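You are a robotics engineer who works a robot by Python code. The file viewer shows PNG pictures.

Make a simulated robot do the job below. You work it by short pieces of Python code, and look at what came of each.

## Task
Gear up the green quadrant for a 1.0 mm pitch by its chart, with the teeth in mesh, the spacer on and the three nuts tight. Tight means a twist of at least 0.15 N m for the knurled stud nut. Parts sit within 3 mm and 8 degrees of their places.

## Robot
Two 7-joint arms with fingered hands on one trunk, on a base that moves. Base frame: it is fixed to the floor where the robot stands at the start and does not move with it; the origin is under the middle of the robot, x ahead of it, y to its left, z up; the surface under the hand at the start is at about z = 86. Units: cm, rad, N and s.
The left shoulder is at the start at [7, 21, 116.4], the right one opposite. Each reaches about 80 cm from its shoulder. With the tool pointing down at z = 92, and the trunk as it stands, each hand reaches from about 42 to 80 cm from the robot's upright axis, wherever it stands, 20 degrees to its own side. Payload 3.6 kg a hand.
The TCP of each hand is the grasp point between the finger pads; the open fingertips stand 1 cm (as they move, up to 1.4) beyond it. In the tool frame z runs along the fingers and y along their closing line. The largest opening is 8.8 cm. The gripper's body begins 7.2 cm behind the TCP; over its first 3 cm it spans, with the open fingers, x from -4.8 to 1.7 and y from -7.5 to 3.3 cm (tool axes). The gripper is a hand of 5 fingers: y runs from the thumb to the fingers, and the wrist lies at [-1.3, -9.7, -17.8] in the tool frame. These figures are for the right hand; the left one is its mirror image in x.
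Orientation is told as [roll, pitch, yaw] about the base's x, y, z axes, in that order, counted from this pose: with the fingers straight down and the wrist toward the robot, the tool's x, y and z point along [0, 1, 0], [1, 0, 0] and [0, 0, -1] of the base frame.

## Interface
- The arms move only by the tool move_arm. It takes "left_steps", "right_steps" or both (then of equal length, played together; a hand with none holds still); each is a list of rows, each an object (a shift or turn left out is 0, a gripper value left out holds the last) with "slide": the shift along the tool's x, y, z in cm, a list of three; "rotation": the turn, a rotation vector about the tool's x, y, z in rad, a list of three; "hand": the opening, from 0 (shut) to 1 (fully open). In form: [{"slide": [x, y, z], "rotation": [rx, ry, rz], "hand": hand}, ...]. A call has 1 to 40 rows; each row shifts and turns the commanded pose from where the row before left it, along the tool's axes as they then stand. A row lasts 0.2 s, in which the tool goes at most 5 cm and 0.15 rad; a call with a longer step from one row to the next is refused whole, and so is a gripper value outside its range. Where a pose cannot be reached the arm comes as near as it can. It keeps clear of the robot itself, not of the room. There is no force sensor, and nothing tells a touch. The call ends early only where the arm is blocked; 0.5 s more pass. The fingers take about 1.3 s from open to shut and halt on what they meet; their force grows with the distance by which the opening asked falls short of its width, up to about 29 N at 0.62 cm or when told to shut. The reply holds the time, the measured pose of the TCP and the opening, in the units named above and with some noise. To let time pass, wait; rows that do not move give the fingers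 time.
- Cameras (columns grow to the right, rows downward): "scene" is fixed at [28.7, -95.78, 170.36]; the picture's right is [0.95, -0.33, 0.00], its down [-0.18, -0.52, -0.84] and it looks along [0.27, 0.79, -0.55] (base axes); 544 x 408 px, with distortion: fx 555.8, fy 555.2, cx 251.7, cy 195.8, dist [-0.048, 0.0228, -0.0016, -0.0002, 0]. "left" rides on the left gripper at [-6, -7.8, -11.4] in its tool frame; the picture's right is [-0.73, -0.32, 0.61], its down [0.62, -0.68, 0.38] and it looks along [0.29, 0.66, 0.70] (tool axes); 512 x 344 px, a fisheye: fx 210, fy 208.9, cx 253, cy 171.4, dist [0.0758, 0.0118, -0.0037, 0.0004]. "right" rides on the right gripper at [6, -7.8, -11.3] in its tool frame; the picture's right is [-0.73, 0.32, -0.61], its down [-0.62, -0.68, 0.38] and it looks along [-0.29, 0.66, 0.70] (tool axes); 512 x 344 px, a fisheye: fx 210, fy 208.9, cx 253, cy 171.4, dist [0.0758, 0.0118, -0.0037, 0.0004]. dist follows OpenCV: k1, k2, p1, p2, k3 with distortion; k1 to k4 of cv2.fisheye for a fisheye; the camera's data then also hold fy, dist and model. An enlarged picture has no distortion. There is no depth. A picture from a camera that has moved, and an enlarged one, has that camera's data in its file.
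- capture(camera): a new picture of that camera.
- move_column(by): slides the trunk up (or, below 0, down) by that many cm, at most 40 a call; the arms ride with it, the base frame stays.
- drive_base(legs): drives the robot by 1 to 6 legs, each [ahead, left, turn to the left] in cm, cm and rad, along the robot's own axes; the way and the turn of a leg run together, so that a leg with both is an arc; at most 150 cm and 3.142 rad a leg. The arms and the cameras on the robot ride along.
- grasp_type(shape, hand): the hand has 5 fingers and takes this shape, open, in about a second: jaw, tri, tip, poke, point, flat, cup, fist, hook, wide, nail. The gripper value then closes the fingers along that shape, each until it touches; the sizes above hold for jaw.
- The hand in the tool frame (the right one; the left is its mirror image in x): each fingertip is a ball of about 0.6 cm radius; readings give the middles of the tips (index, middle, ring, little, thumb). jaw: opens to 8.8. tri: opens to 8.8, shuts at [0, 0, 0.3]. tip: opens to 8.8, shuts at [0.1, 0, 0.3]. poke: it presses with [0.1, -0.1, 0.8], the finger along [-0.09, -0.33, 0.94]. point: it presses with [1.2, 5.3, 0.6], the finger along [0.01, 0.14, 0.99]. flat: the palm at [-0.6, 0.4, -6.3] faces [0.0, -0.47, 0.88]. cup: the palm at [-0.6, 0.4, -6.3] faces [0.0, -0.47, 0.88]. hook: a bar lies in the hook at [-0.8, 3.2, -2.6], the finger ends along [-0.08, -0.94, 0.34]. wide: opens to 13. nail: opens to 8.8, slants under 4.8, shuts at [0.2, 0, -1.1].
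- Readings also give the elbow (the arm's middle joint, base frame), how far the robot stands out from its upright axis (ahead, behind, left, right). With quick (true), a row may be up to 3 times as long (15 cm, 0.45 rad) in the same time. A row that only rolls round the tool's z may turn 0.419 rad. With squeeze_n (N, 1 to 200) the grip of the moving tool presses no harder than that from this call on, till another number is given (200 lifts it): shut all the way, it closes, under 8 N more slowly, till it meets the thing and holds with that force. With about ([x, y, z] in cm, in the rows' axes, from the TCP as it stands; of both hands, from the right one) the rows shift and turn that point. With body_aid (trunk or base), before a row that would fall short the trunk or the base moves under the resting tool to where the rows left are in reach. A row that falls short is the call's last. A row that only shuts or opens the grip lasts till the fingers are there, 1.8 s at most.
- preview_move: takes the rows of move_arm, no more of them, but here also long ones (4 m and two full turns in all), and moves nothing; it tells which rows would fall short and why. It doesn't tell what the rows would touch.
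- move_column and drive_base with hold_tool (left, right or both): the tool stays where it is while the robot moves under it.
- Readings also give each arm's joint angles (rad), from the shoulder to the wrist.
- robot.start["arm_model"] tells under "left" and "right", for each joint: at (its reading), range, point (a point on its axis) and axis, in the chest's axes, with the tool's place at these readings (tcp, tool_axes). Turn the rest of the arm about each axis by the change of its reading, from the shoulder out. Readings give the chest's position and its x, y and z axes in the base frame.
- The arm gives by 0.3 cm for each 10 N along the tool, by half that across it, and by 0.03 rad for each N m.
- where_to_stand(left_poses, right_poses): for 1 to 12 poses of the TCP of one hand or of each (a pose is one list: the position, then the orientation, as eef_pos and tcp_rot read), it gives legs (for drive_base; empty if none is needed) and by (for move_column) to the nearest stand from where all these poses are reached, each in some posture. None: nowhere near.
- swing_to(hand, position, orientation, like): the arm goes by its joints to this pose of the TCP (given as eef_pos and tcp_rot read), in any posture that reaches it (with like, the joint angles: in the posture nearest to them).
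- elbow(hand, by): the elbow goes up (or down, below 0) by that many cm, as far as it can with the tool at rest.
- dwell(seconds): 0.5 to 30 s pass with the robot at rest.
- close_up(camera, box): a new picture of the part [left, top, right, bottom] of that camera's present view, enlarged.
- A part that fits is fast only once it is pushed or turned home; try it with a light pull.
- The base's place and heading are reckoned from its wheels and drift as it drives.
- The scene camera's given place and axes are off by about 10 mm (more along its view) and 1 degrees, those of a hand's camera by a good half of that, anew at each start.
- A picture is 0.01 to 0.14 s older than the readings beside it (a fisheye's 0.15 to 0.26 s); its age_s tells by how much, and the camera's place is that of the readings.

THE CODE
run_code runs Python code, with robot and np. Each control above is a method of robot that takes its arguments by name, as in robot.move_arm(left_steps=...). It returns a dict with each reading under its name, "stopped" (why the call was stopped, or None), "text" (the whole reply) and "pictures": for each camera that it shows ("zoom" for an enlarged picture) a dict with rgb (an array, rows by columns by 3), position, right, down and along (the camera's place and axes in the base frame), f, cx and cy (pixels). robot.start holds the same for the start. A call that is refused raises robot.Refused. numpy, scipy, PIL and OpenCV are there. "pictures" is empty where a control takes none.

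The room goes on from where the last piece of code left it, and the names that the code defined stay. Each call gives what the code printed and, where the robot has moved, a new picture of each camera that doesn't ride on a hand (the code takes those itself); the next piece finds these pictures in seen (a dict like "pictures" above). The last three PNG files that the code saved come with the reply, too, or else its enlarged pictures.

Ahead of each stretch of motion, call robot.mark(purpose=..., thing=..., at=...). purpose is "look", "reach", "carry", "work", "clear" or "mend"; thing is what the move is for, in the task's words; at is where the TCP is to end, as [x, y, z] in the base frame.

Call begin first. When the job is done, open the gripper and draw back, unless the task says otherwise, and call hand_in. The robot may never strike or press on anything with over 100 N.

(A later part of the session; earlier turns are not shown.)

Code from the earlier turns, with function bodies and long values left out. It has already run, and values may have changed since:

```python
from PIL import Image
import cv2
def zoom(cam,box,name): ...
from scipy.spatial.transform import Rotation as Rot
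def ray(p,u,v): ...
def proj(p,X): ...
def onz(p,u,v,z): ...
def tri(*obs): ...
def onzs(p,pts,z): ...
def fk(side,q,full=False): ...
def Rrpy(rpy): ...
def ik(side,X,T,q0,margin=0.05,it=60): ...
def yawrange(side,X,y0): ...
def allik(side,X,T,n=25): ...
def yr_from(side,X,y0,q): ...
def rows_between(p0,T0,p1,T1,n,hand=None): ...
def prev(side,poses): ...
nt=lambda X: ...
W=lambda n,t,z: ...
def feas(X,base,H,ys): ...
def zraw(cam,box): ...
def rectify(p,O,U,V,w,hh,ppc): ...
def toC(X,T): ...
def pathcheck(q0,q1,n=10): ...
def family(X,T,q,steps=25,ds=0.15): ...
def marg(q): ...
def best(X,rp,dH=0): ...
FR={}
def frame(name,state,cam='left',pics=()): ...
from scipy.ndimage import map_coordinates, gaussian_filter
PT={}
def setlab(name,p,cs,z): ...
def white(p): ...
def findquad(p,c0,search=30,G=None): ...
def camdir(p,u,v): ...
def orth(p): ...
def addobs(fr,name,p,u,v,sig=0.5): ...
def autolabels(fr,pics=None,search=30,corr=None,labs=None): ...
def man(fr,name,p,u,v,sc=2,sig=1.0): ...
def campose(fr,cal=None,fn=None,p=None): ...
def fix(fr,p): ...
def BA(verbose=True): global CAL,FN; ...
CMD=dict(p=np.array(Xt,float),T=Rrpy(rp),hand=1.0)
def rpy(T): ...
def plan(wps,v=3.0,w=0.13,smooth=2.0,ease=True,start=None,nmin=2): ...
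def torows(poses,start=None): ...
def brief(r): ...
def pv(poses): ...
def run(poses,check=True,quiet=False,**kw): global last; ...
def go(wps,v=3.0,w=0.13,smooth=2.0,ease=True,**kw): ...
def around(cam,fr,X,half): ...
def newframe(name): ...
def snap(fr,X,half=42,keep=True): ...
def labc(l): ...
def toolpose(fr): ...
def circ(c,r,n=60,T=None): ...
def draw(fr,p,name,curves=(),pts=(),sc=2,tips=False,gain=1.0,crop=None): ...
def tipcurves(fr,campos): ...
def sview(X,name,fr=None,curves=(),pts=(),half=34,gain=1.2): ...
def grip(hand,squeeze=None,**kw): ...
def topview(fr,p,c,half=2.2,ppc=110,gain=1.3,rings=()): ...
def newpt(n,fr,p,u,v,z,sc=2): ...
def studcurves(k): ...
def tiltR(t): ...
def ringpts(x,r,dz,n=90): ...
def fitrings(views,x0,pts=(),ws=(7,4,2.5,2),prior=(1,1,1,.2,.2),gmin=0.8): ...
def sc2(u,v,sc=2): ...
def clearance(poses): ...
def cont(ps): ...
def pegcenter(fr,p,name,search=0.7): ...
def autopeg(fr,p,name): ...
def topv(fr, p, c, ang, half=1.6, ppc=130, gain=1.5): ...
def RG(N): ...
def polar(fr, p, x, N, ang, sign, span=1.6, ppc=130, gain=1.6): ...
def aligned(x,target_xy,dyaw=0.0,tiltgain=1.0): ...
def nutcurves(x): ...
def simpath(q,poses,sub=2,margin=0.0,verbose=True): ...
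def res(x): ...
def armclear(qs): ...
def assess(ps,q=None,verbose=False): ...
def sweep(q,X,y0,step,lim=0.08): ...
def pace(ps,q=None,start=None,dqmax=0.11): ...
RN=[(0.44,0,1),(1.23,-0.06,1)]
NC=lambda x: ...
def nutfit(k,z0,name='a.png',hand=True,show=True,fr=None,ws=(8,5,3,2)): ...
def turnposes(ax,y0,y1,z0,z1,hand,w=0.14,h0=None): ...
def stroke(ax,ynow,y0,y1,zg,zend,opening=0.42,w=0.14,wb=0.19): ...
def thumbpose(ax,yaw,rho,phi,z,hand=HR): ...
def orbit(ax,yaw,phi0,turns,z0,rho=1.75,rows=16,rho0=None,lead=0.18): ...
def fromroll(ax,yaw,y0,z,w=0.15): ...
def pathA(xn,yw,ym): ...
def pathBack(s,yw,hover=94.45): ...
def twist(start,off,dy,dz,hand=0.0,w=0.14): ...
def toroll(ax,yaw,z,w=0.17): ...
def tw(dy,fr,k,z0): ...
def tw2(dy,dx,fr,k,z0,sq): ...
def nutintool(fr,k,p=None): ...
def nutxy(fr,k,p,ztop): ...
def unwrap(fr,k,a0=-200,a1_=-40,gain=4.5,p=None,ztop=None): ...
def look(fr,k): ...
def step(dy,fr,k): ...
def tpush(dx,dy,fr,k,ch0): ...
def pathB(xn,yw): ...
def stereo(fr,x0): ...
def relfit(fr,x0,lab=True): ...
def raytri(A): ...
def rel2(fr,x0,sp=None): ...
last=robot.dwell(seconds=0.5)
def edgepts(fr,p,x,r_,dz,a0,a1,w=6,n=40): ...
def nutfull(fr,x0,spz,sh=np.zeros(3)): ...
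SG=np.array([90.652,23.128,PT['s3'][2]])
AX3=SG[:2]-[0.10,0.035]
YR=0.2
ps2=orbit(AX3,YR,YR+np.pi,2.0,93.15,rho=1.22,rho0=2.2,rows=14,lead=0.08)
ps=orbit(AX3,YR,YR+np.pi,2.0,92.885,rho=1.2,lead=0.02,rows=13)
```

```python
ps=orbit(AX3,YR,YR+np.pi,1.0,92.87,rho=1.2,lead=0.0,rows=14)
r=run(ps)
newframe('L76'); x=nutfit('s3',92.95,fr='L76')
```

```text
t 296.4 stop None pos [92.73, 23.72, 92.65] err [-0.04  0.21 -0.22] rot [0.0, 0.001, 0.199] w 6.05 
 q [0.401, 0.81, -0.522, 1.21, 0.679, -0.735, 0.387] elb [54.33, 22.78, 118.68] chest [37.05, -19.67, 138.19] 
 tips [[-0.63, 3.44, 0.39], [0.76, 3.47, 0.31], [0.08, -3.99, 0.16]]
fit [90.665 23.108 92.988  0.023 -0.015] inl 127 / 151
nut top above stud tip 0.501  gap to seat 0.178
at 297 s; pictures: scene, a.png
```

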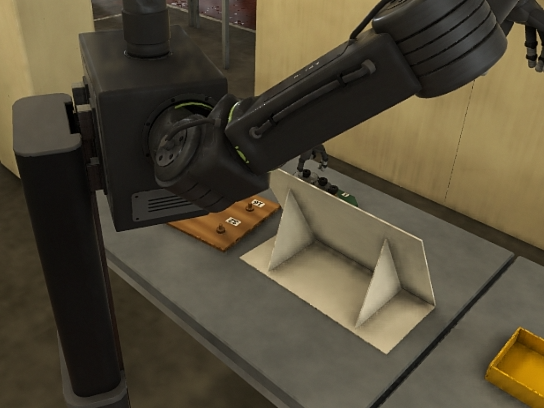

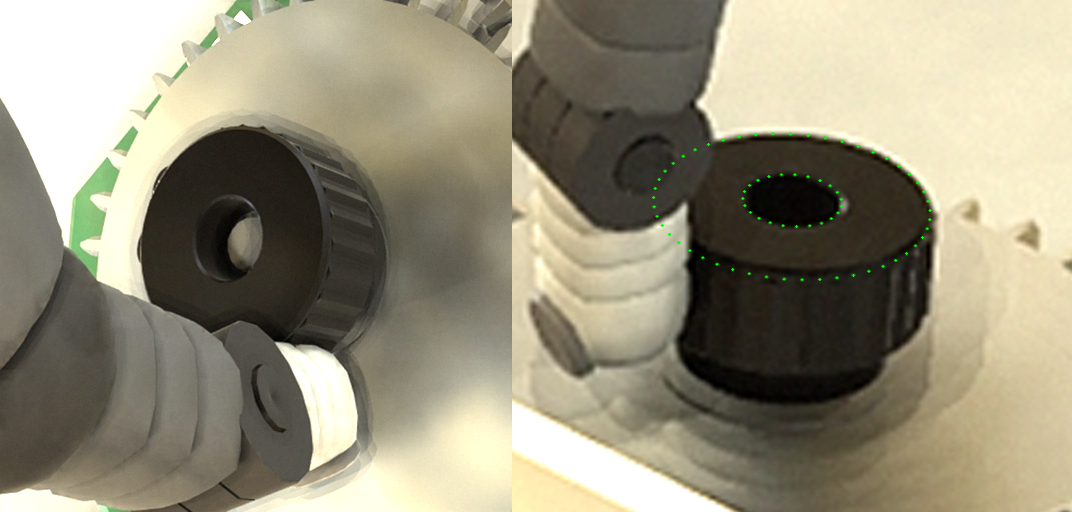

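```python
for i in range(3):
    for k in ('s3','s2'): nutfit(k,92.95,show=False)
spz=around('scene','S',PT['s3']+[0,0,0.0],13)
draw('S',spz,'b.png',[],sc=2,gain=2.2)
ims=[draw(f,FR[f]['nut'],None,[],sc=1,gain=3.0) for f in ('L74','L75','L76')]
Image.fromarray(np.hstack(ims)).save('a.png')
for f in ('L73','L74','L75','L76'):
    hp=FR[f]['nut']
    gh=fitrings([(f,hp,RG(36)[:1])],np.r_[90.652,23.128,91.246,0,0],ws=(15,8,5,3,2),prior=(1,1,1,.0003,.0003))
    nh=fitrings([(f,hp,RN)],np.r_[gh[:2],gh[2]+(2.05 if f=='L73' else 1.75),0,0],ws=(15,10,5,3,2),prior=(1,1,1,.0003,.0003))
    d=nh[:3]-fix(f,hp)['position']; s=((gh[:2]-nh[:2])@d[:2])/(d[:2]@d[:2]); N=nh[:3]+s*d
    print(f,'height above gear',(N-gh[:3]).round(3))
```

```text
fit [90.664 23.108 92.988  0.023 -0.013] inl 136 / 153
nut top above stud tip 0.502  gap to seat 0.179
fit [93.296 17.717 92.91   0.027 -0.003] inl 144 / 170
nut top above stud tip 0.427  gap to seat 0.100
fit [90.667 23.108 92.988  0.022 -0.014] inl 134 / 153
nut top above stud tip 0.501  gap to seat 0.179
fit [93.297 17.717 92.909  0.028 -0.003] inl 142 / 169
nut top above stud tip 0.426  gap to seat 0.099
fit [90.664 23.108 92.989  0.022 -0.013] inl 133 / 152
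nut top above stud tip 0.502  gap to seat 0.179
fit [93.296 17.717 92.909  0.028 -0.003] inl 142 / 168
nut top above stud tip 0.426  gap to seat 0.100
fit [90.601 23.063 91.208  0.     0.   ] inl 39 / 40
fit [90.472 22.854 93.567 -0.    -0.   ] inl 91 / 121
L73 height above gear [-0.004  0.002  2.031]
fit [90.733 23.105 91.325 -0.    -0.   ] inl 37 / 38
fit [90.627 22.905 93.43  -0.    -0.   ] inl 82 / 109
L74 height above gear [ 0.01  -0.006  1.801]
fit [90.614 23.267 91.324 -0.     0.   ] inl 45 / 45
fit [90.51  23.063 93.296 -0.    -0.   ] inl 73 / 111
L75 height above gear [ 0.012 -0.007  1.663]
fit [90.605 23.09  91.289 -0.    -0.   ] inl 36 / 38
fit [90.52  22.911 93.264  0.    -0.   ] inl 78 / 114
L76 height above gear [ 0.021 -0.013  1.696]
at 297 s; pictures: b.png, a.png
```

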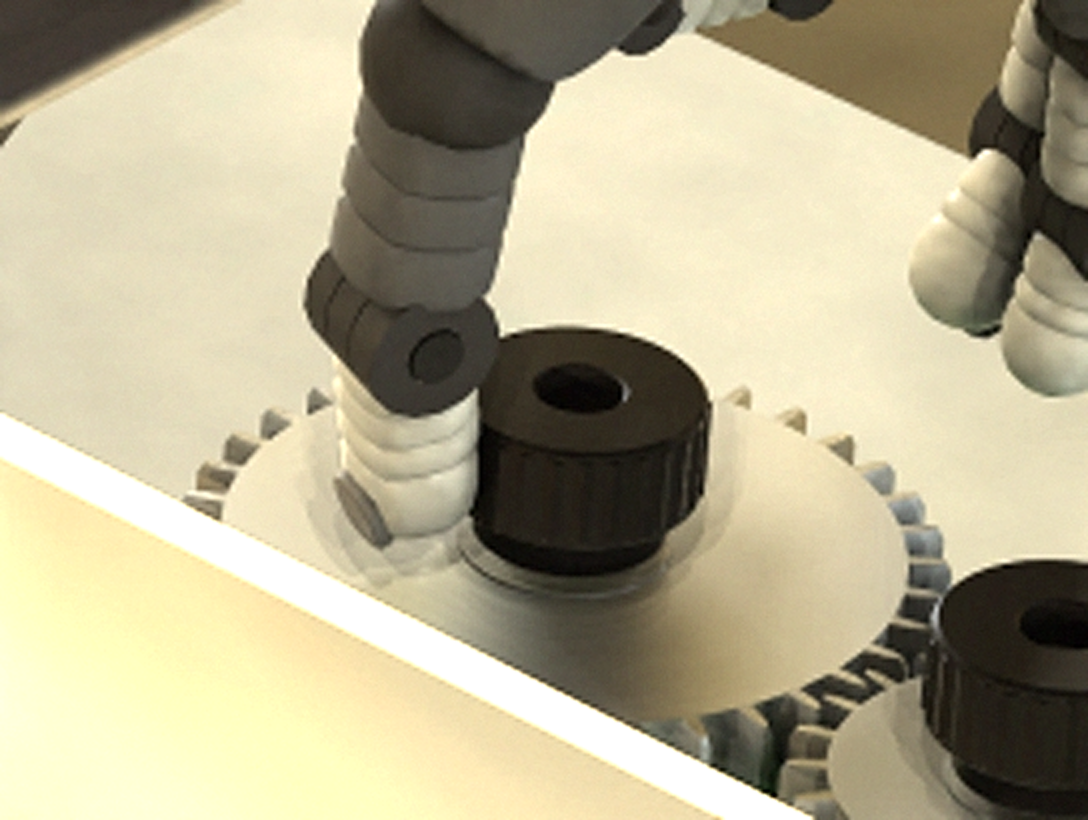

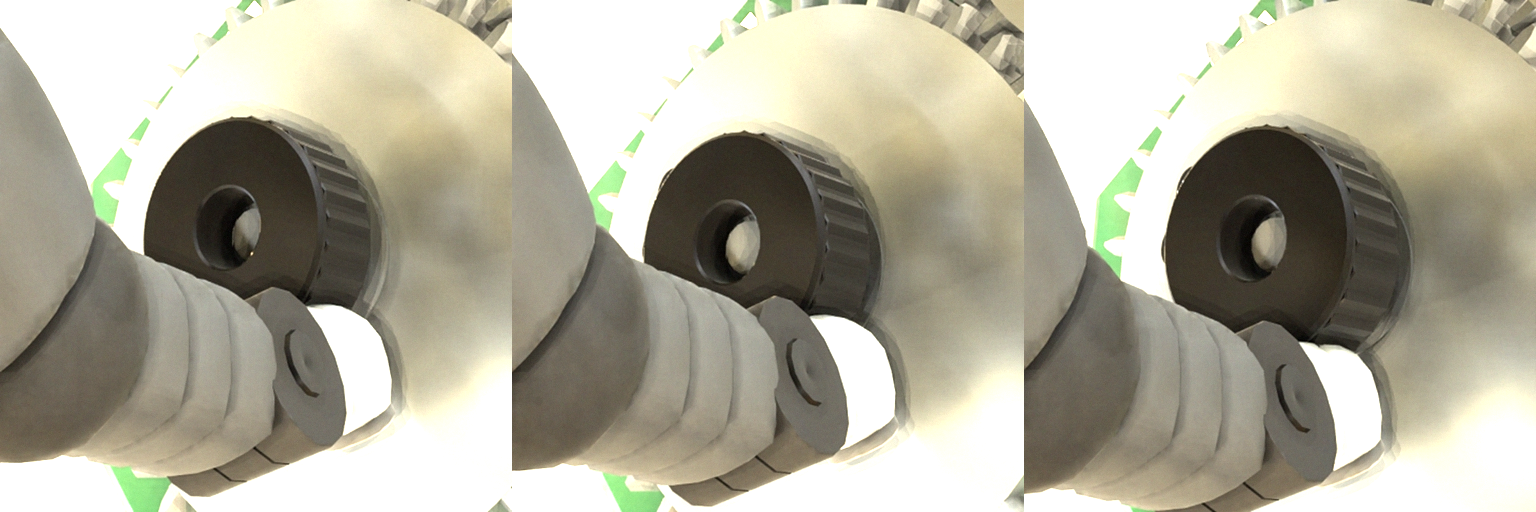

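```python
AX3g=SG[:2]-[0.07,0.02]
for y0 in (0.9,1.0,1.1):
    ps=fromroll(AX3g,YR,y0,92.74,w=0.14)
    ps2=twist(cont(ps),[0,0.1,0],-(y0+0.9),-0.04)
    print(y0); o=assess(ps+ps2); print(o[len(ps)-1].round(2), marg(o[len(ps)-1])); print(pv(ps+ps2)[:150])
```

```text
0.9
n 20 hand (np.float64(11.6), 11, 0) arm (9.2, 5, 1, 0.57) max dq 0.30@14 margin 0.21@5 end [ 0.67  0.75 -0.59  0.66  1.67 -1.1  -1.48] [ 60.  21. 121.]
[ 0.33  0.63 -0.37  1.33  0.1  -1.2   1.19] 0.21471782545780504
every row is in reach
1.0
n 22 hand (np.float64(11.6), 12, 0) arm (8.6, 6, 1, 0.57) max dq 0.30@16 margin 0.15@6 end [ 0.67  0.75 -0.59  0.66  1.67 -1.1  -1.48] [ 60.  21. 121.]
[ 0.36  0.6  -0.37  1.31  0.06 -1.26  1.26] 0.15319487773928375
every row is in reach
1.1
n 24 hand (np.float64(11.6), 14, 0) arm (8.1, 7, 1, 0.57) max dq 0.29@18 margin 0.09@7 end [ 0.67  0.75 -0.59  0.66  1.67 -1.1  -1.48] [ 60.  21. 121.]
[ 0.38  0.57 -0.36  1.28  0.01 -1.32  1.33] 0.09465337424010833
every row is in reach
at 297 s; pictures: scene
```

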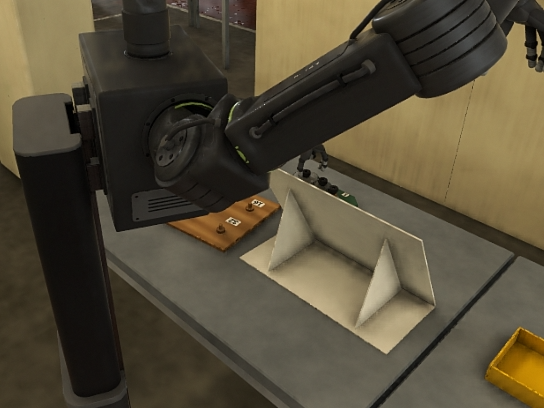

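```python
ps=fromroll(AX3g,YR,1.0,92.74,w=0.14)
robot.mark(purpose='reach',thing='third nut on stud 3, to tighten it',at=list(ps[-1][0].round(2)))
r=run(ps)
print('tool err',(CMD['T'].T@(np.array(r['left_eef_pos'])-CMD['p'])).round(2),'nut in tool',(Rrpy(r['left_tcp_rot']).T@(SG-np.array(r['left_eef_pos']))).round(2))
newframe('L77'); x=nutfit('s3',92.98,fr='L77')
```

```text
t 299.6 stop None pos [90.51, 23.04, 92.69] err [-0.02  0.05 -0.05] rot [-0.003, 0.003, 0.996] w 3.71 
 q [0.344, 0.593, -0.346, 1.323, 0.052, -1.26, 1.248] elb [54.9, 17.65, 114.5] chest [37.09, -19.6, 138.16] 
 tips [[-0.71, 2.36, 0.22], [0.63, 2.46, 0.28], [0.04, -2.62, 0.3]]
tool err [0.04 0.03 0.05] nut in tool [-0.07  0.15  0.2 ]
fit [90.644 23.109 92.975  0.018 -0.049] inl 62 / 78
nut top above stud tip 0.488  gap to seat 0.165
at 300 s; pictures: scene, a.png
```

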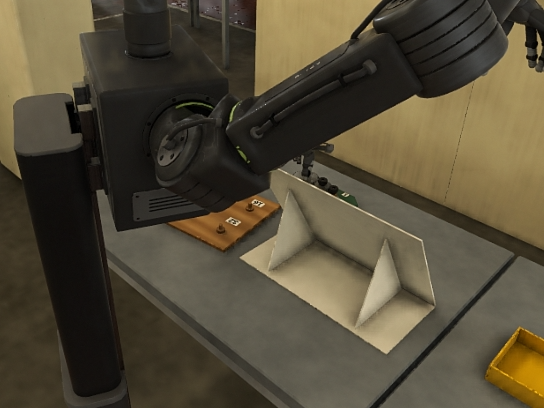

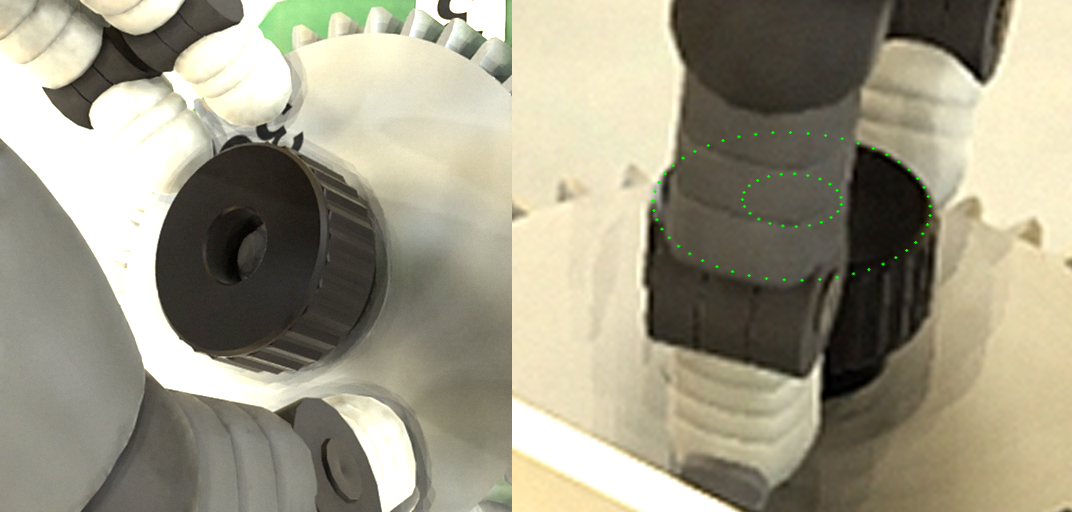

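```python
ps=[(CMD['p'].copy(),CMD['T'],0.0)]
ps+=twist(cont(ps),[-0.02,0.1,0],-1.2,-0.02,w=0.135)
robot.mark(purpose='work',thing='tighten the third nut on stud 3',at=list(ps[-1][0].round(2)))
r=run(ps,squeeze_n=15)
print(' yaw lag %.4f'%(r['left_tcp_rot'][2]-rpy(CMD['T'])[2]),'tool err',(CMD['T'].T@(np.array(r['left_eef_pos'])-CMD['p'])).round(2))
newframe('L78'); x=nutfit('s3',92.96,fr='L78',ws=(4,3,2))
```

```text
t 303.5 stop None pos [90.51, 23.3, 92.64] err [ 0.    0.2  -0.08] rot [0.001, 0.002, -0.201] w 1.59 
 q [0.394, 0.92, -0.604, 1.206, 1.199, -0.639, -0.264] elb [53.48, 24.78, 120.54] chest [37.11, -19.64, 138.06] 
 tips [[-0.82, 1.39, 0.35], [0.81, 1.38, 0.34], [0.1, -1.44, 0.22]]
 yaw lag -0.0010 tool err [ 0.2  -0.04  0.08]
fit [90.66  23.108 92.968  0.024 -0.015] inl 143 / 158
nut top above stud tip 0.481  gap to seat 0.158
at 303 s; pictures: scene, a.png
```

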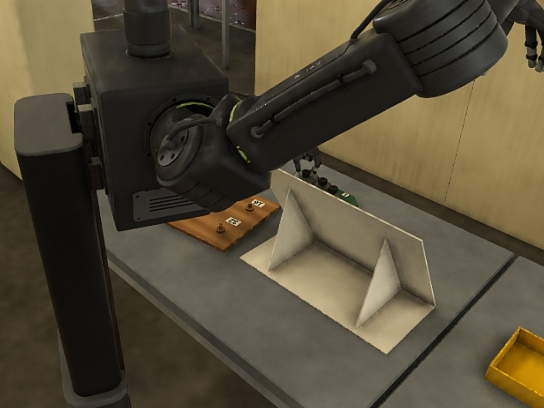

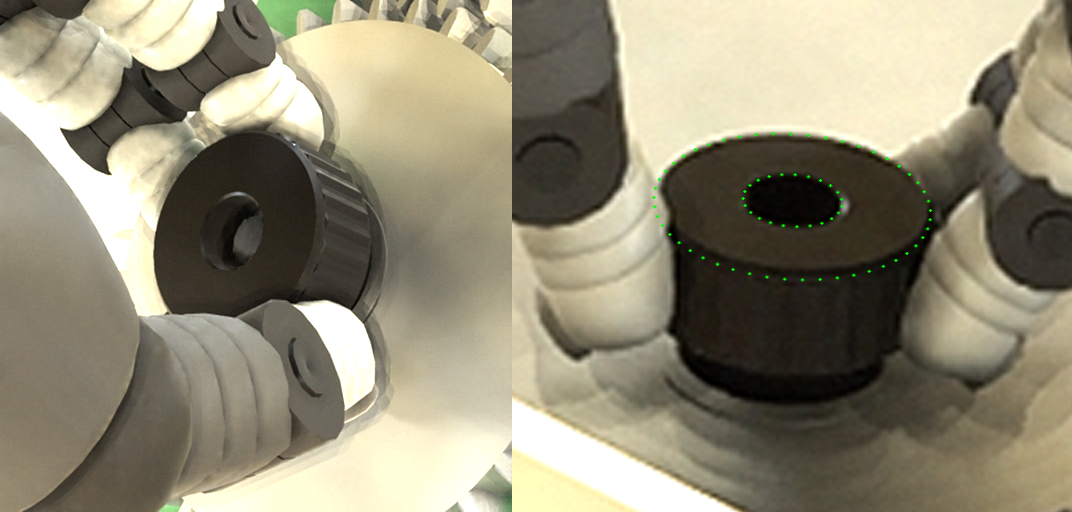

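```python
ps=twist(CMD,[-0.08,0.1,0],-0.62,-0.01,w=0.11)
robot.mark(purpose='work',thing='tighten the third nut on stud 3',at=list(ps[-1][0].round(2)))
r=run(ps)
print(' yaw lag %.4f'%(r['left_tcp_rot'][2]-rpy(CMD['T'])[2]),'tool err',(CMD['T'].T@(np.array(r['left_eef_pos'])-CMD['p'])).round(2))
newframe('L79'); x=nutfit('s3',92.95,fr='L79',ws=(4,3,2))
```

```text
t 305.2 stop None pos [90.66, 23.06, 92.64] err [ 0.08 -0.07 -0.07] rot [-0.001, -0.004, -0.823] w 1.49 
 q [0.597, 0.784, -0.55, 0.791, 1.639, -1.037, -1.351] elb [58.41, 21.92, 120.57] chest [37.26, -19.55, 138.02] 
 tips [[-0.82, 1.39, 0.35], [0.82, 1.34, 0.31], [-0.19, -1.53, 0.18]]
 yaw lag -0.0030 tool err [0.01 0.11 0.07]
fit [90.666 23.108 92.956  0.026 -0.013] inl 138 / 157
nut top above stud tip 0.469  gap to seat 0.146
at 305 s; pictures: scene, a.png
```

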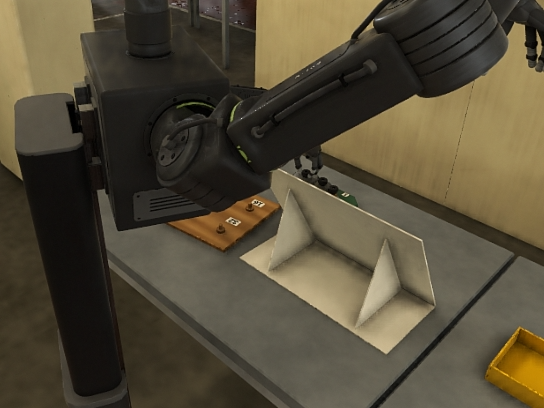

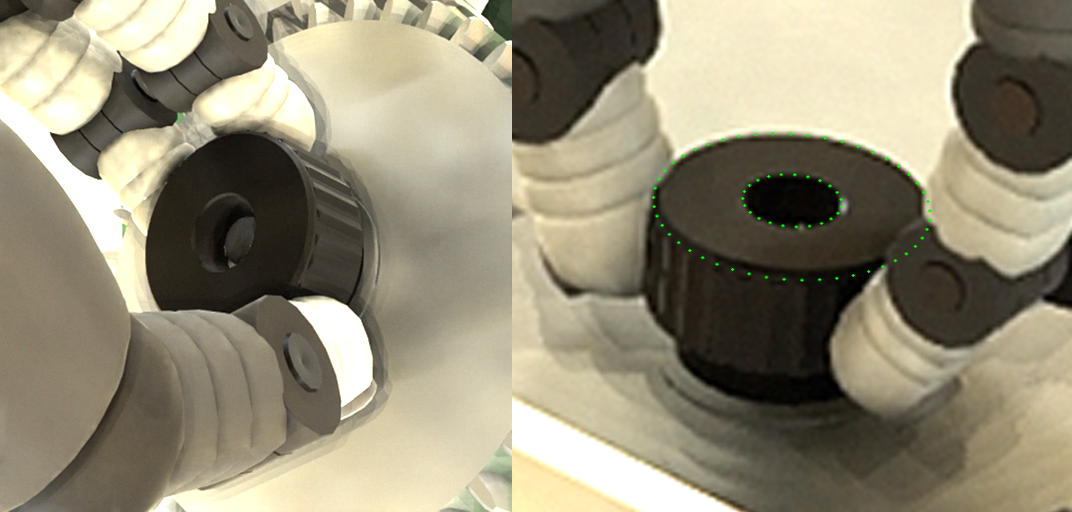

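```python
ps=[(CMD['p'].copy(),CMD['T'],0.42)]+turnposes(AX3g,-0.82,0.55,92.71,92.72,0.42,w=0.125)
assess(ps)
robot.mark(purpose='reach',thing='third nut on stud 3, fresh grip to tighten it',at=list(ps[-1][0].round(2)))
r=run(ps)
print('tool err',(CMD['T'].T@(np.array(r['left_eef_pos'])-CMD['p'])).round(2),'nut in tool',(Rrpy(r['left_tcp_rot']).T@(SG-np.array(r['left_eef_pos']))).round(2))
newframe('L80'); x=nutfit('s3',92.95,fr='L80',ws=(4,3,2))
```

```text
n 13 hand (np.float64(11.6), 8, 0) arm (12.0, 12, 1, 0.71) max dq 0.28@6 margin 0.37@0 end [ 0.3   0.76 -0.44  1.37  0.32 -0.96  0.91] [ 53.  22. 117.]
t 309.1 stop None pos [90.34, 22.96, 92.71] err [-0.14 -0.06 -0.01] rot [0.003, -0.003, 0.549] w 3.71 
 q [0.302, 0.784, -0.471, 1.389, 0.319, -0.963, 0.942] elb [52.83, 21.65, 117.29] chest [37.11, -19.69, 138.15] 
 tips [[-0.65, 2.35, 0.31], [0.7, 2.62, 0.33], [-0.04, -2.54, 0.3]]
tool err [ 0.02 -0.15  0.01] nut in tool [-0.02  0.35  0.22]
fit [90.664 23.108 92.955  0.026 -0.011] inl 138 / 151
nut top above stud tip 0.469  gap to seat 0.146
at 309 s; pictures: scene, a.png
```

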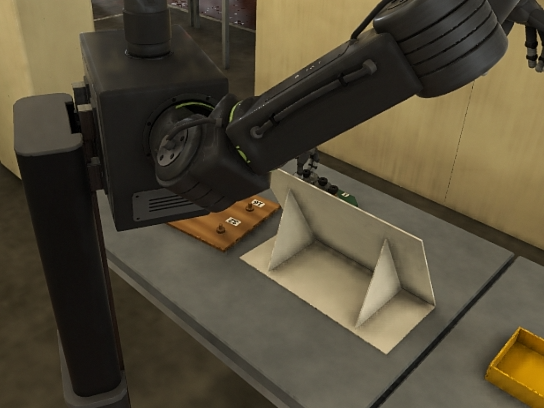

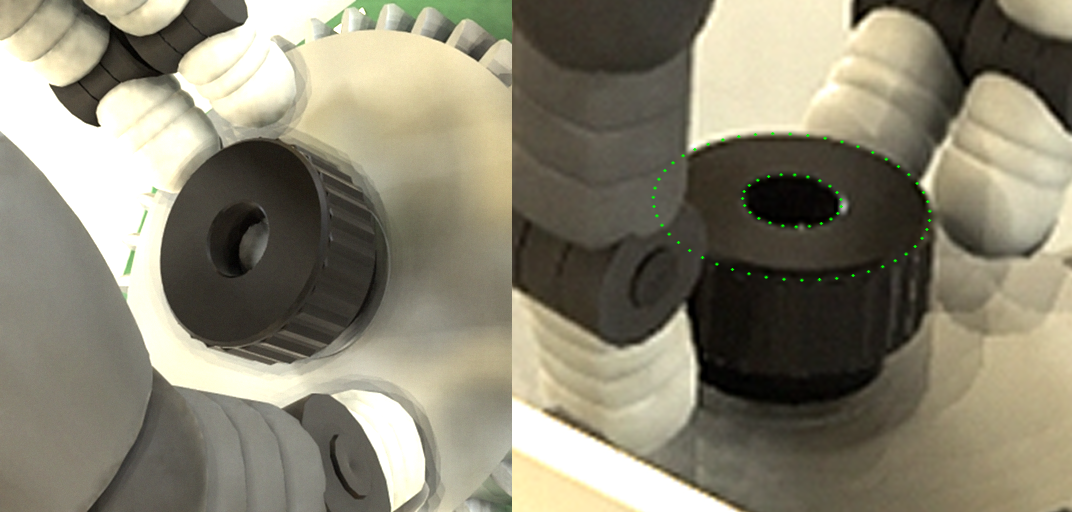

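```python
p=CMD['p']+CMD['T']@np.array([0.0,0.15,0])
ps=[(p,CMD['T'],0.0)]
ps+=twist(cont(ps),[0,0.08,0],-0.6,0.0,w=0.12)
robot.mark(purpose='work',thing='tighten the third nut on stud 3',at=list(ps[-1][0].round(2)))
ch0=np.array(last['chest position'])
r=run(ps,squeeze_n=15)
print(' yaw lag %.4f'%(r['left_tcp_rot'][2]-rpy(CMD['T'])[2]),'tool err',(CMD['T'].T@(np.array(r['left_eef_pos'])-CMD['p'])).round(2),'chest shift',(CMD['T'].T@(np.array(r['chest position'])-ch0)).round(2))
newframe('L81'); x=nutfit('s3',92.95,fr='L81',ws=(4,3,2))
PT['s3b']=SG.copy()
ims=[unwrap(f,'s3b',-240,-60,ztop=92.955) for f in ('L75','L79','L80','L81')]
del PT['s3b']
Image.fromarray(np.vstack(ims)).save('b.png')
```

```text
t 311.1 stop None pos [90.6, 23.09, 92.79] err [ 0.   -0.06  0.07] rot [0.003, 0.001, -0.046] w 1.76 
 q [0.386, 0.937, -0.641, 1.271, 0.979, -0.62, 0.096] elb [53.31, 24.84, 121.03] chest [37.14, -19.67, 138.14] 
 tips [[-0.8, 1.42, 0.46], [0.82, 1.38, 0.28], [-0.3, -1.44, 0.11]]
 yaw lag 0.0040 tool err [-0.06  0.01 -0.07] chest shift [0.02 0.03 0.01]
fit [90.661 23.108 92.955  0.025 -0.011] inl 138 / 155
nut top above stud tip 0.469  gap to seat 0.146
L75 nut in tool [ 0.13 -1.85 -0.26]
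L79 nut in tool [ 0.15  0.15 -0.31]
L80 nut in tool [-0.08  0.32 -0.24]
L81 nut in tool [-0.03  0.13 -0.17]
at 311 s; pictures: scene, a.png, b.png
```

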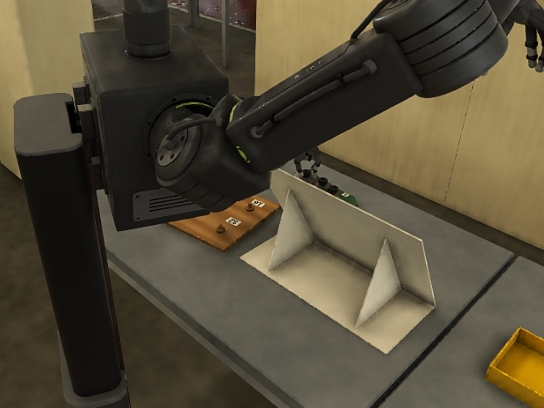

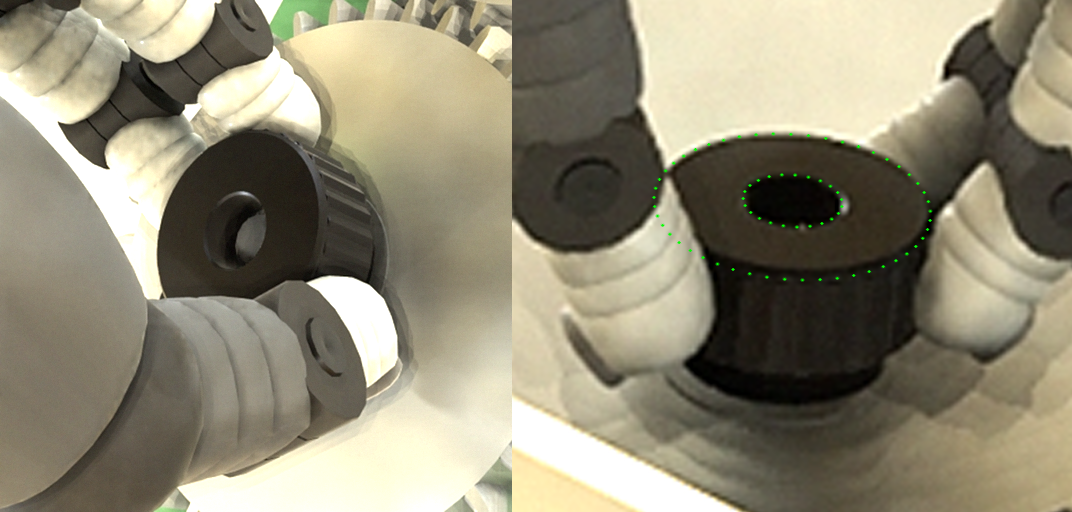

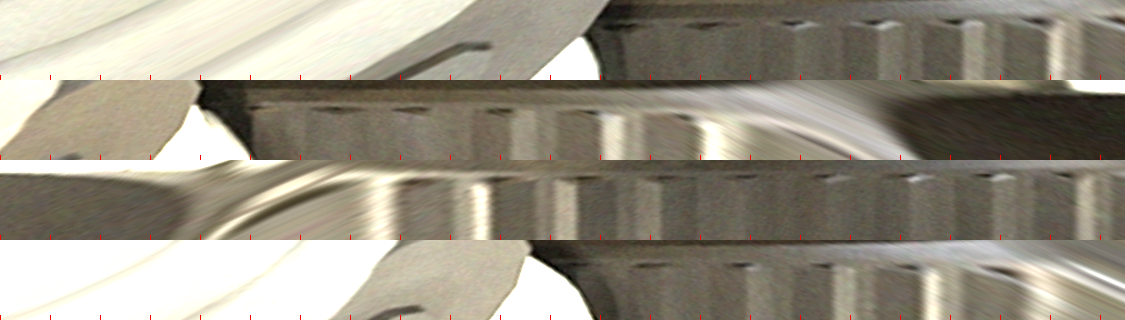

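```python
ps=twist(CMD,[0,0.08,0],-0.3,0.0,w=0.11)
r=run(ps)
print(' yaw lag %.4f'%(r['left_tcp_rot'][2]-rpy(CMD['T'])[2]),'tool err',(CMD['T'].T@(np.array(r['left_eef_pos'])-CMD['p'])).round(2),'chest shift',(CMD['T'].T@(np.array(r['chest position'])-ch0)).round(2))
newframe('L82'); x=nutfit('s3',92.95,fr='L82',ws=(4,3,2))
def unw3(frs,a0=-240,a1=-60):
    PT['s3b']=SG.copy()
    try: ims=[unwrap(f,'s3b',a0,a1,ztop=92.955) for f in frs]
    finally: del PT['s3b']
    Image.fromarray(np.vstack(ims)).save('b.png')
unw3(('L79','L80','L81','L82'))
```

```text
t 312.4 stop None pos [90.53, 23.21, 92.8] err [-0.07  0.04  0.08] rot [0.0, 0.0, -0.349] w 1.81 
 q [0.449, 0.922, -0.653, 1.129, 1.426, -0.663, -0.574] elb [54.5, 24.58, 121.23] chest [37.19, -19.54, 138.18] 
 tips [[-0.87, 1.51, 0.3], [0.82, 1.38, 0.28], [0.18, -1.47, 0.2]]
 yaw lag 0.0010 tool err [ 0.01 -0.08 -0.08] chest shift [ 0.17  0.02 -0.03]
fit [90.672 23.108 92.951  0.028 -0.01 ] inl 134 / 159
nut top above stud tip 0.464  gap to seat 0.141
L79 nut in tool [ 0.15  0.15 -0.31]
L80 nut in tool [-0.08  0.32 -0.24]
L81 nut in tool [-0.03  0.13 -0.17]
L82 nut in tool [-0.14  0.24 -0.16]
at 312 s; pictures: scene, a.png, b.png
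```

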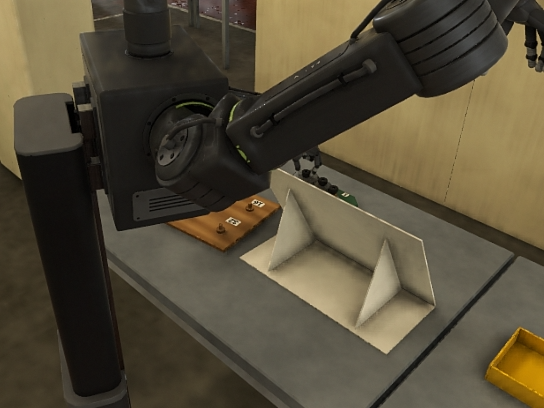

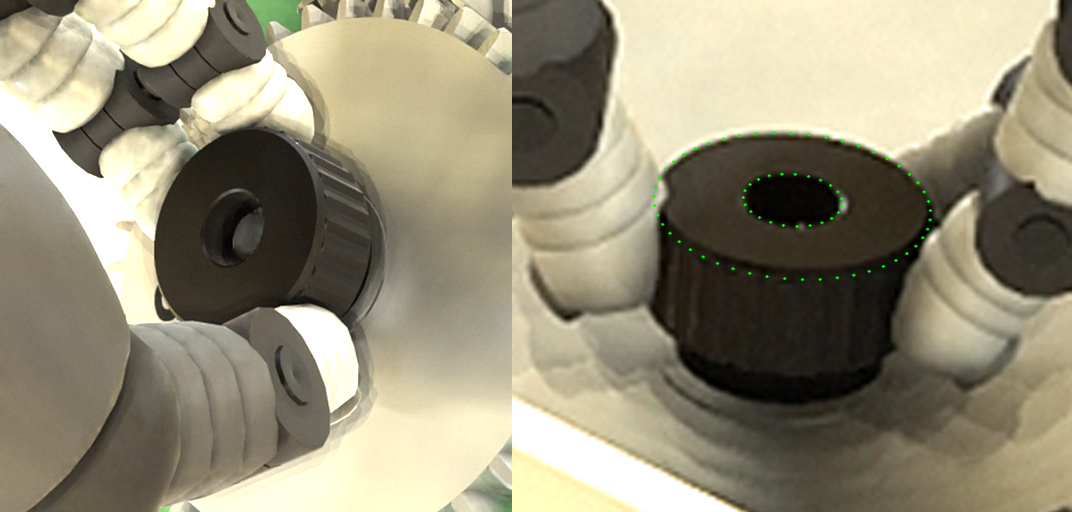

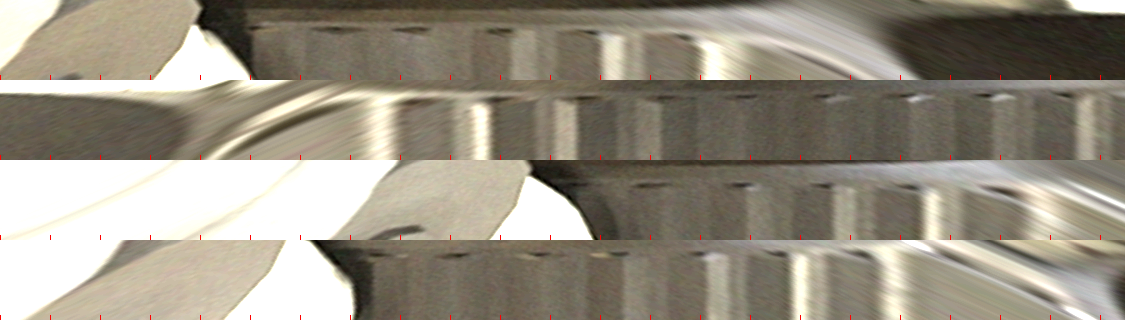

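```python
def st3(dy,fr,piv=(0,0.1,0)):
    r=run(twist(CMD,list(piv),dy,0.0,w=0.14),quiet=True,check=False)
    print(fr,'yaw %.3f'%r['left_tcp_rot'][2],'tool err',(CMD['T'].T@(np.array(r['left_eef_pos'])-CMD['p'])).round(2),'chest',(CMD['T'].T@(np.array(r['chest position'])-ch0)).round(2),'tips',[r['left_fingertips'][i] for i in (0,1,4)])
    newframe(fr); FR[fr]['nut']=snap(fr,SG-[0,0,0.05],42,keep=False); FR[fr]['sp']=around('scene','S',PT['s3']+[0,0,0.7],26)
    x=fitrings([('S',FR[fr]['sp'],RN)],np.r_[PT['s3'][:2],92.95,0,0],ws=(4,3,2),prior=(.004,.004,1,.003,.003),gmin=1.5); print('   top %.3f'%(x[2]-PT['s3'][2]))
st3(-0.12,'L83'); st3(-0.12,'L84')
unw3(('L81','L82','L83','L84'))
Image.fromarray(np.hstack([draw(f,FR[f]['nut'],None,[],sc=1,gain=2.4) for f in ('L82','L83','L84')])).save('a.png')
```

```text
L83 yaw -0.467 tool err [ 0.09 -0.06  0.11] chest [0.28 0.04 0.  ] tips [[-0.65, 1.49, 0.31], [0.78, 1.32, 0.32], [0.47, -1.31, 0.18]]
fit [90.67  23.108 92.952  0.024 -0.011] inl 148 / 164
   top 0.466
L84 yaw -0.590 tool err [ 0.31 -0.06  0.03] chest [ 0.3  -0.01 -0.01] tips [[-0.69, 1.66, 0.31], [0.81, 1.16, 0.26], [0.04, -1.48, 0.2]]
fit [90.668 23.108 92.95   0.028 -0.012] inl 148 / 163
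   top 0.463
L81 nut in tool [-0.03  0.13 -0.17]
L82 nut in tool [-0.14  0.24 -0.16]
L83 nut in tool [-0.11  0.18 -0.34]
L84 nut in tool [-0.24  0.33 -0.26]
at 315 s; pictures: scene, b.png, a.png
```

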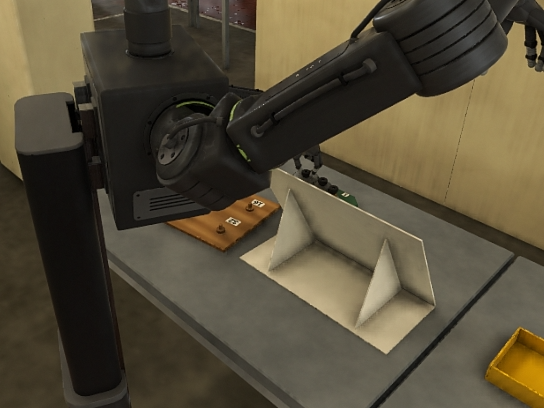

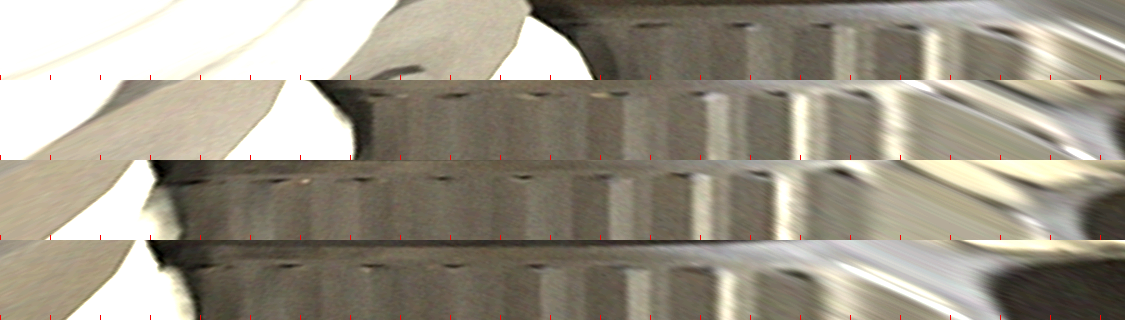

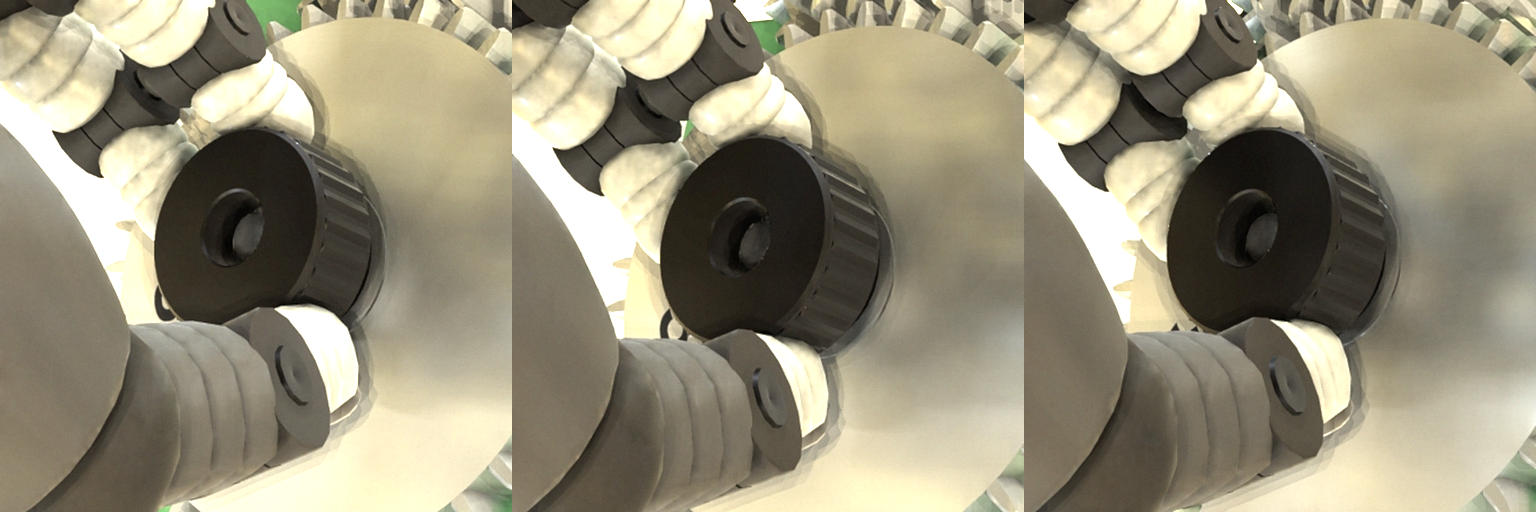

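```python
ynow=rpy(CMD['T'])[2]
ps=[(CMD['p']+0.1*CMD['T'][:,0],Rrpy([0,0,ynow+0.1]),0.0)]
ps+=[(ps[0][0],ps[0][1],0.38)]
AXf=SG[:2]-[0.0,0.02]
ps+=turnposes(AXf,ynow+0.1,0.05,92.72,92.72,0.38,w=0.13)
assess(ps)
robot.mark(purpose='reach',thing='third nut on stud 3, firmer grip for the final tightening',at=list(ps[-1][0].round(2)))
r=run(ps)
print('tool err',(CMD['T'].T@(np.array(r['left_eef_pos'])-CMD['p'])).round(2),'nut in tool',(Rrpy(r['left_tcp_rot']).T@(SG-np.array(r['left_eef_pos']))).round(2))
newframe('L85'); x=nutfit('s3',92.95,fr='L85',ws=(4,3,2))
unw3(('L80','L81','L82','L84','L85'))
```

```text
n 8 hand (np.float64(11.7), 7, 0) arm (16.3, 7, 1, 0.71) max dq 0.25@5 margin 0.65@0 end [ 0.38  0.93 -0.65  1.28  0.85 -0.64  0.28] [ 53.  25. 121.]
t 318.0 stop None pos [90.36, 23.07, 92.6] err [-0.16 -0.01 -0.12] rot [-0.003, -0.001, 0.046] w 3.42 
 q [0.384, 0.949, -0.672, 1.306, 0.853, -0.62, 0.311] elb [52.87, 25.03, 120.92] chest [37.12, -19.66, 138.03] 
 tips [[-0.78, 2.3, 0.3], [0.68, 2.29, 0.34], [0.11, -2.37, 0.1]]
tool err [-0.   -0.16  0.12] nut in tool [0.04 0.29 0.11]
fit [90.665 23.108 92.952  0.025 -0.011] inl 138 / 162
nut top above stud tip 0.465  gap to seat 0.143
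L80 nut in tool [-0.08  0.32 -0.24]
L81 nut in tool [-0.03  0.13 -0.17]
L82 nut in tool [-0.14  0.24 -0.16]
L84 nut in tool [-0.24  0.33 -0.26]
L85 nut in tool [-0.15  0.21 -0.35]
at 318 s; pictures: scene, a.png, b.png
```

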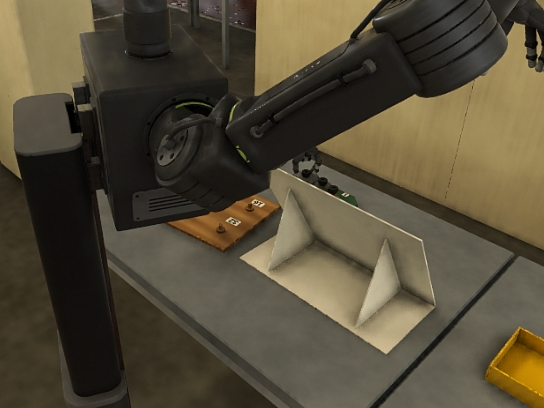

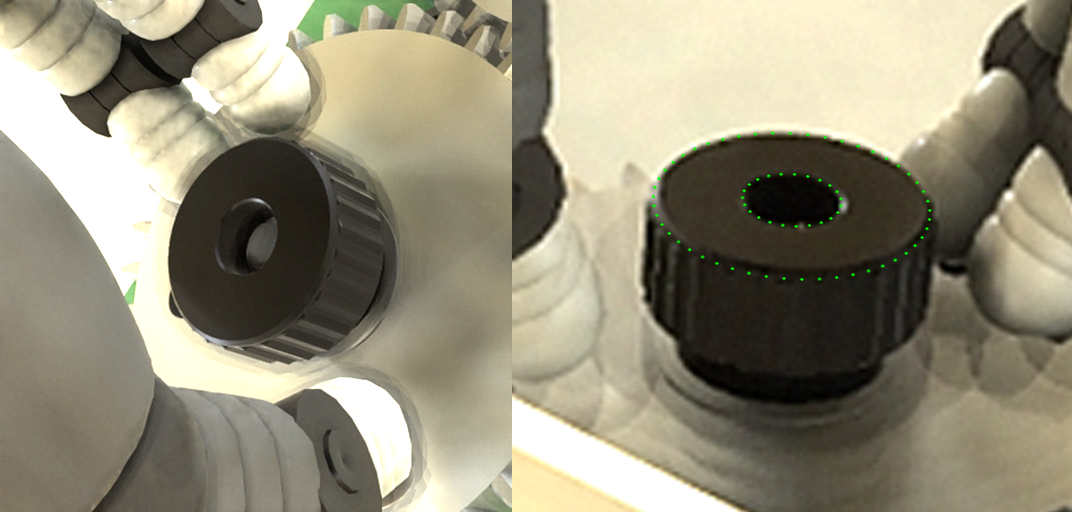

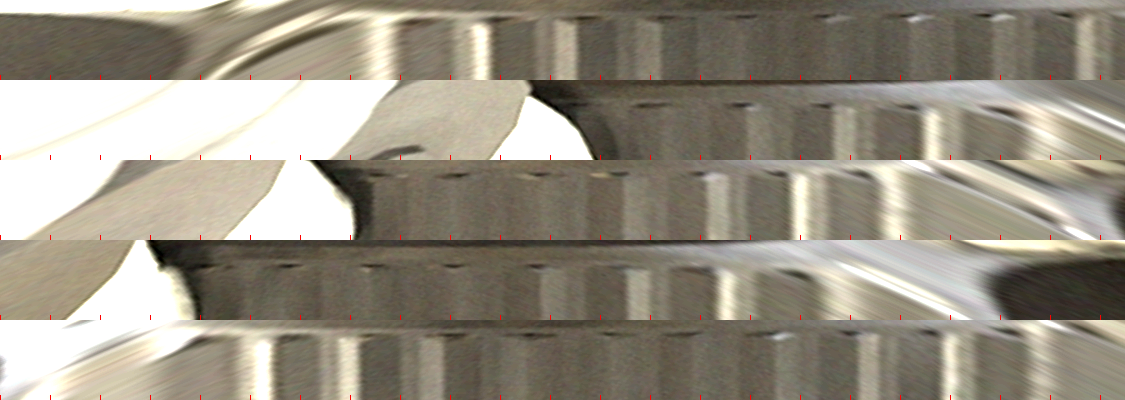

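```python
p=CMD['p']+CMD['T']@np.array([-0.05,0.12,0])
robot.mark(purpose='work',thing='final tightening of the third nut',at=list(p.round(2)))
r=run([(p,CMD['T'],0.0)],check=False,squeeze_n=24)
ch0=np.array(r['chest position']); e0=CMD['T'].T@(np.array(r['left_eef_pos'])-CMD['p']); print('e0',e0.round(2))
def lk(fr):
    r=last
    print(fr,'yaw %.3f lag %.4f'%(r['left_tcp_rot'][2],r['left_tcp_rot'][2]-rpy(CMD['T'])[2]),'tool err',(CMD['T'].T@(np.array(r['left_eef_pos'])-CMD['p'])).round(2),'chest',(CMD['T'].T@(np.array(r['chest position'])-ch0)).round(2),'tips',[r['left_fingertips'][i] for i in (0,1,4)])
    newframe(fr); FR[fr]['nut']=snap(fr,SG-[0,0,0.05],42,keep=False); FR[fr]['sp']=around('scene','S',PT['s3']+[0,0,0.7],26)
    x=fitrings([('S',FR[fr]['sp'],RN)],np.r_[PT['s3'][:2],92.95,0,0],ws=(4,3,2),prior=(.004,.004,1,.003,.003),gmin=1.5); print('   top %.3f'%(x[2]-PT['s3'][2]))
lk('L86')
def tp(dx,dy):
    p=CMD['p'].copy();T=CMD['T']
    return run([(p+s*dx*T[:,0],Rot.from_rotvec([0,0,dy*s]).as_matrix()@T,0.0) for s in (0.35,0.7,1.0)],check=False,quiet=True)
tp(-0.4,-0.2); lk('L87')
unw3(('L85','L86','L87'))
Image.fromarray(np.hstack([draw(f,FR[f]['nut'],None,[],sc=1,gain=2.4) for f in ('L86','L87')])).save('a.png')
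```

```text
t 318.7 stop None pos [90.57, 22.98, 92.69] err [-0.08 -0.06 -0.03] rot [-0.003, -0.001, 0.046] w 1.82 
 q [0.389, 0.946, -0.674, 1.302, 0.857, -0.623, 0.307] elb [53.25, 25.05, 121.11] chest [37.15, -19.66, 138.03] 
 tips [[-0.79, 1.61, 0.38], [0.71, 1.59, 0.32], [-0.05, -1.71, 0.33]]
e0 [-0.05 -0.08  0.03]
L86 yaw 0.046 lag -0.0040 tool err [-0.05 -0.08  0.03] chest [0. 0. 0.] tips [[-0.79, 1.61, 0.38], [0.71, 1.59, 0.32], [-0.05, -1.71, 0.33]]
fit [90.664 23.108 92.952  0.023 -0.017] inl 129 / 156
   top 0.465
L87 yaw -0.148 lag 0.0020 tool err [-0.   -0.22  0.01] chest [-0.03 -0.06  0.  ] tips [[-0.68, 1.02, 0.13], [1.32, 1.39, 0.26], [-0.21, -1.31, 0.21]]
fit [90.674 23.108 92.951  0.029 -0.001] inl 129 / 157
   top 0.464
L85 nut in tool [-0.15  0.21 -0.35]
L86 nut in tool [ 0.04  0.2  -0.26]
L87 nut in tool [ 0.28  0.3  -0.24]
at 320 s; pictures: scene, b.png, a.png
```

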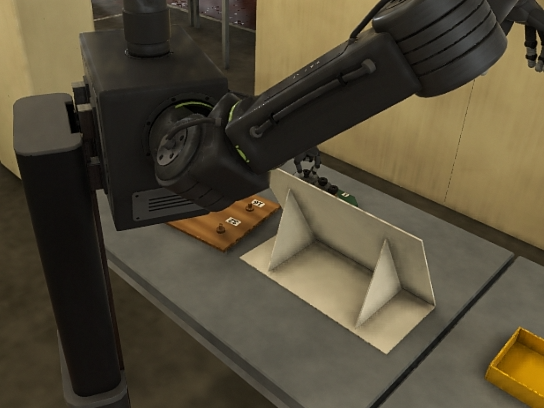

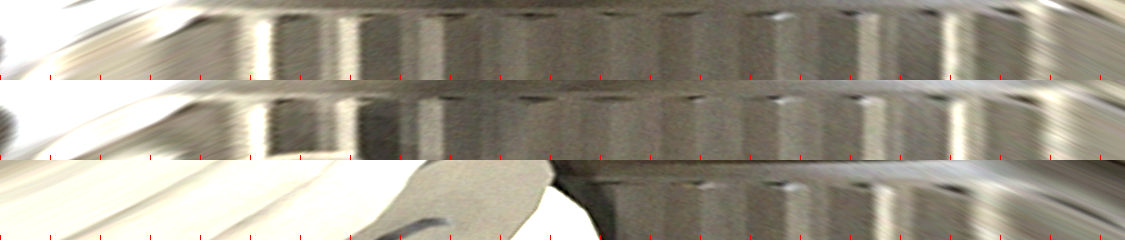

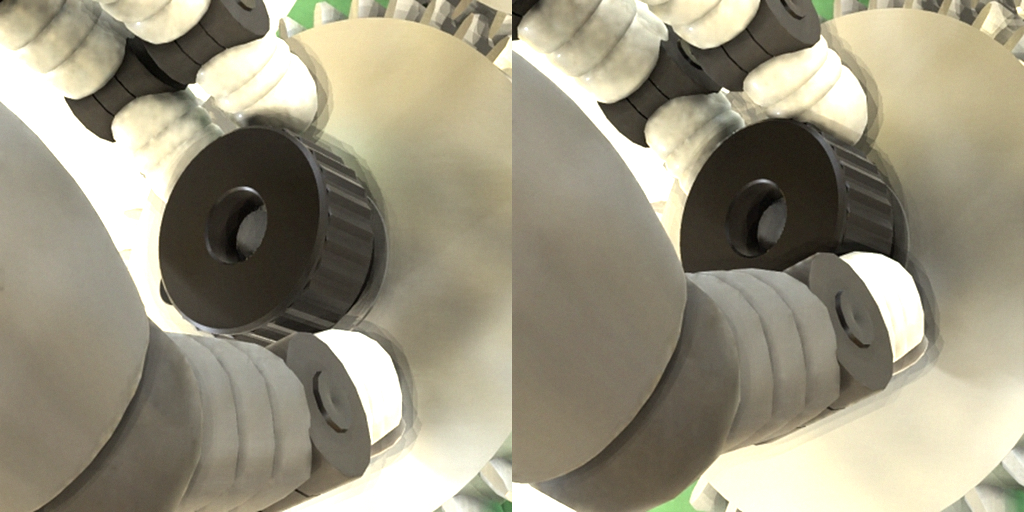

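```python
def topview(fr,p=None,n=260,ztop=92.955):
    p=p or FR[fr]['nut']; PT['s3b']=SG.copy()
    try: c=nutxy(fr,'s3b',p,ztop)
    finally: del PT['s3b']
    g=np.linspace(-1.3,1.3,n); X,Y=np.meshgrid(g,-g)
    Q=np.stack([X,Y,0*X],-1).reshape(-1,3)+c
    q=proj(fix(fr,p),Q).astype(np.float32).reshape(n,n,2)
    return cv2.remap(p['rgb'].astype(np.float32),q[...,0],q[...,1],cv2.INTER_CUBIC),np.hypot(X,Y)
ims=[]
for f in ('L77','L78','L79','L80','L81','L82','L83','L84','L85','L86','L87','L75'):
    im,R_=topview(f); G=im.mean(2); m=(R_<1.12)&(R_>0.52)&(G<1.6*np.median(G[(R_<1.1)&(R_>.55)]))
    Gs=gaussian_filter(G*m,3)/np.maximum(gaussian_filter(m*1.0,3),1e-3); Gl=gaussian_filter(G*m,22)/np.maximum(gaussian_filter(m*1.0,22),1e-3)
    o=np.clip(128+(Gs/np.maximum(Gl,1)-1)*1500,0,255)*m
    o=o.astype(np.uint8); cv2.putText(o,f,(2,16),0,0.6,255,1); ims.append(o)
Image.fromarray(np.vstack([np.hstack(ims[i:i+4]) for i in (0,4,8)])).save('a.png')
```

```text
at 320 s; pictures: a.png
```

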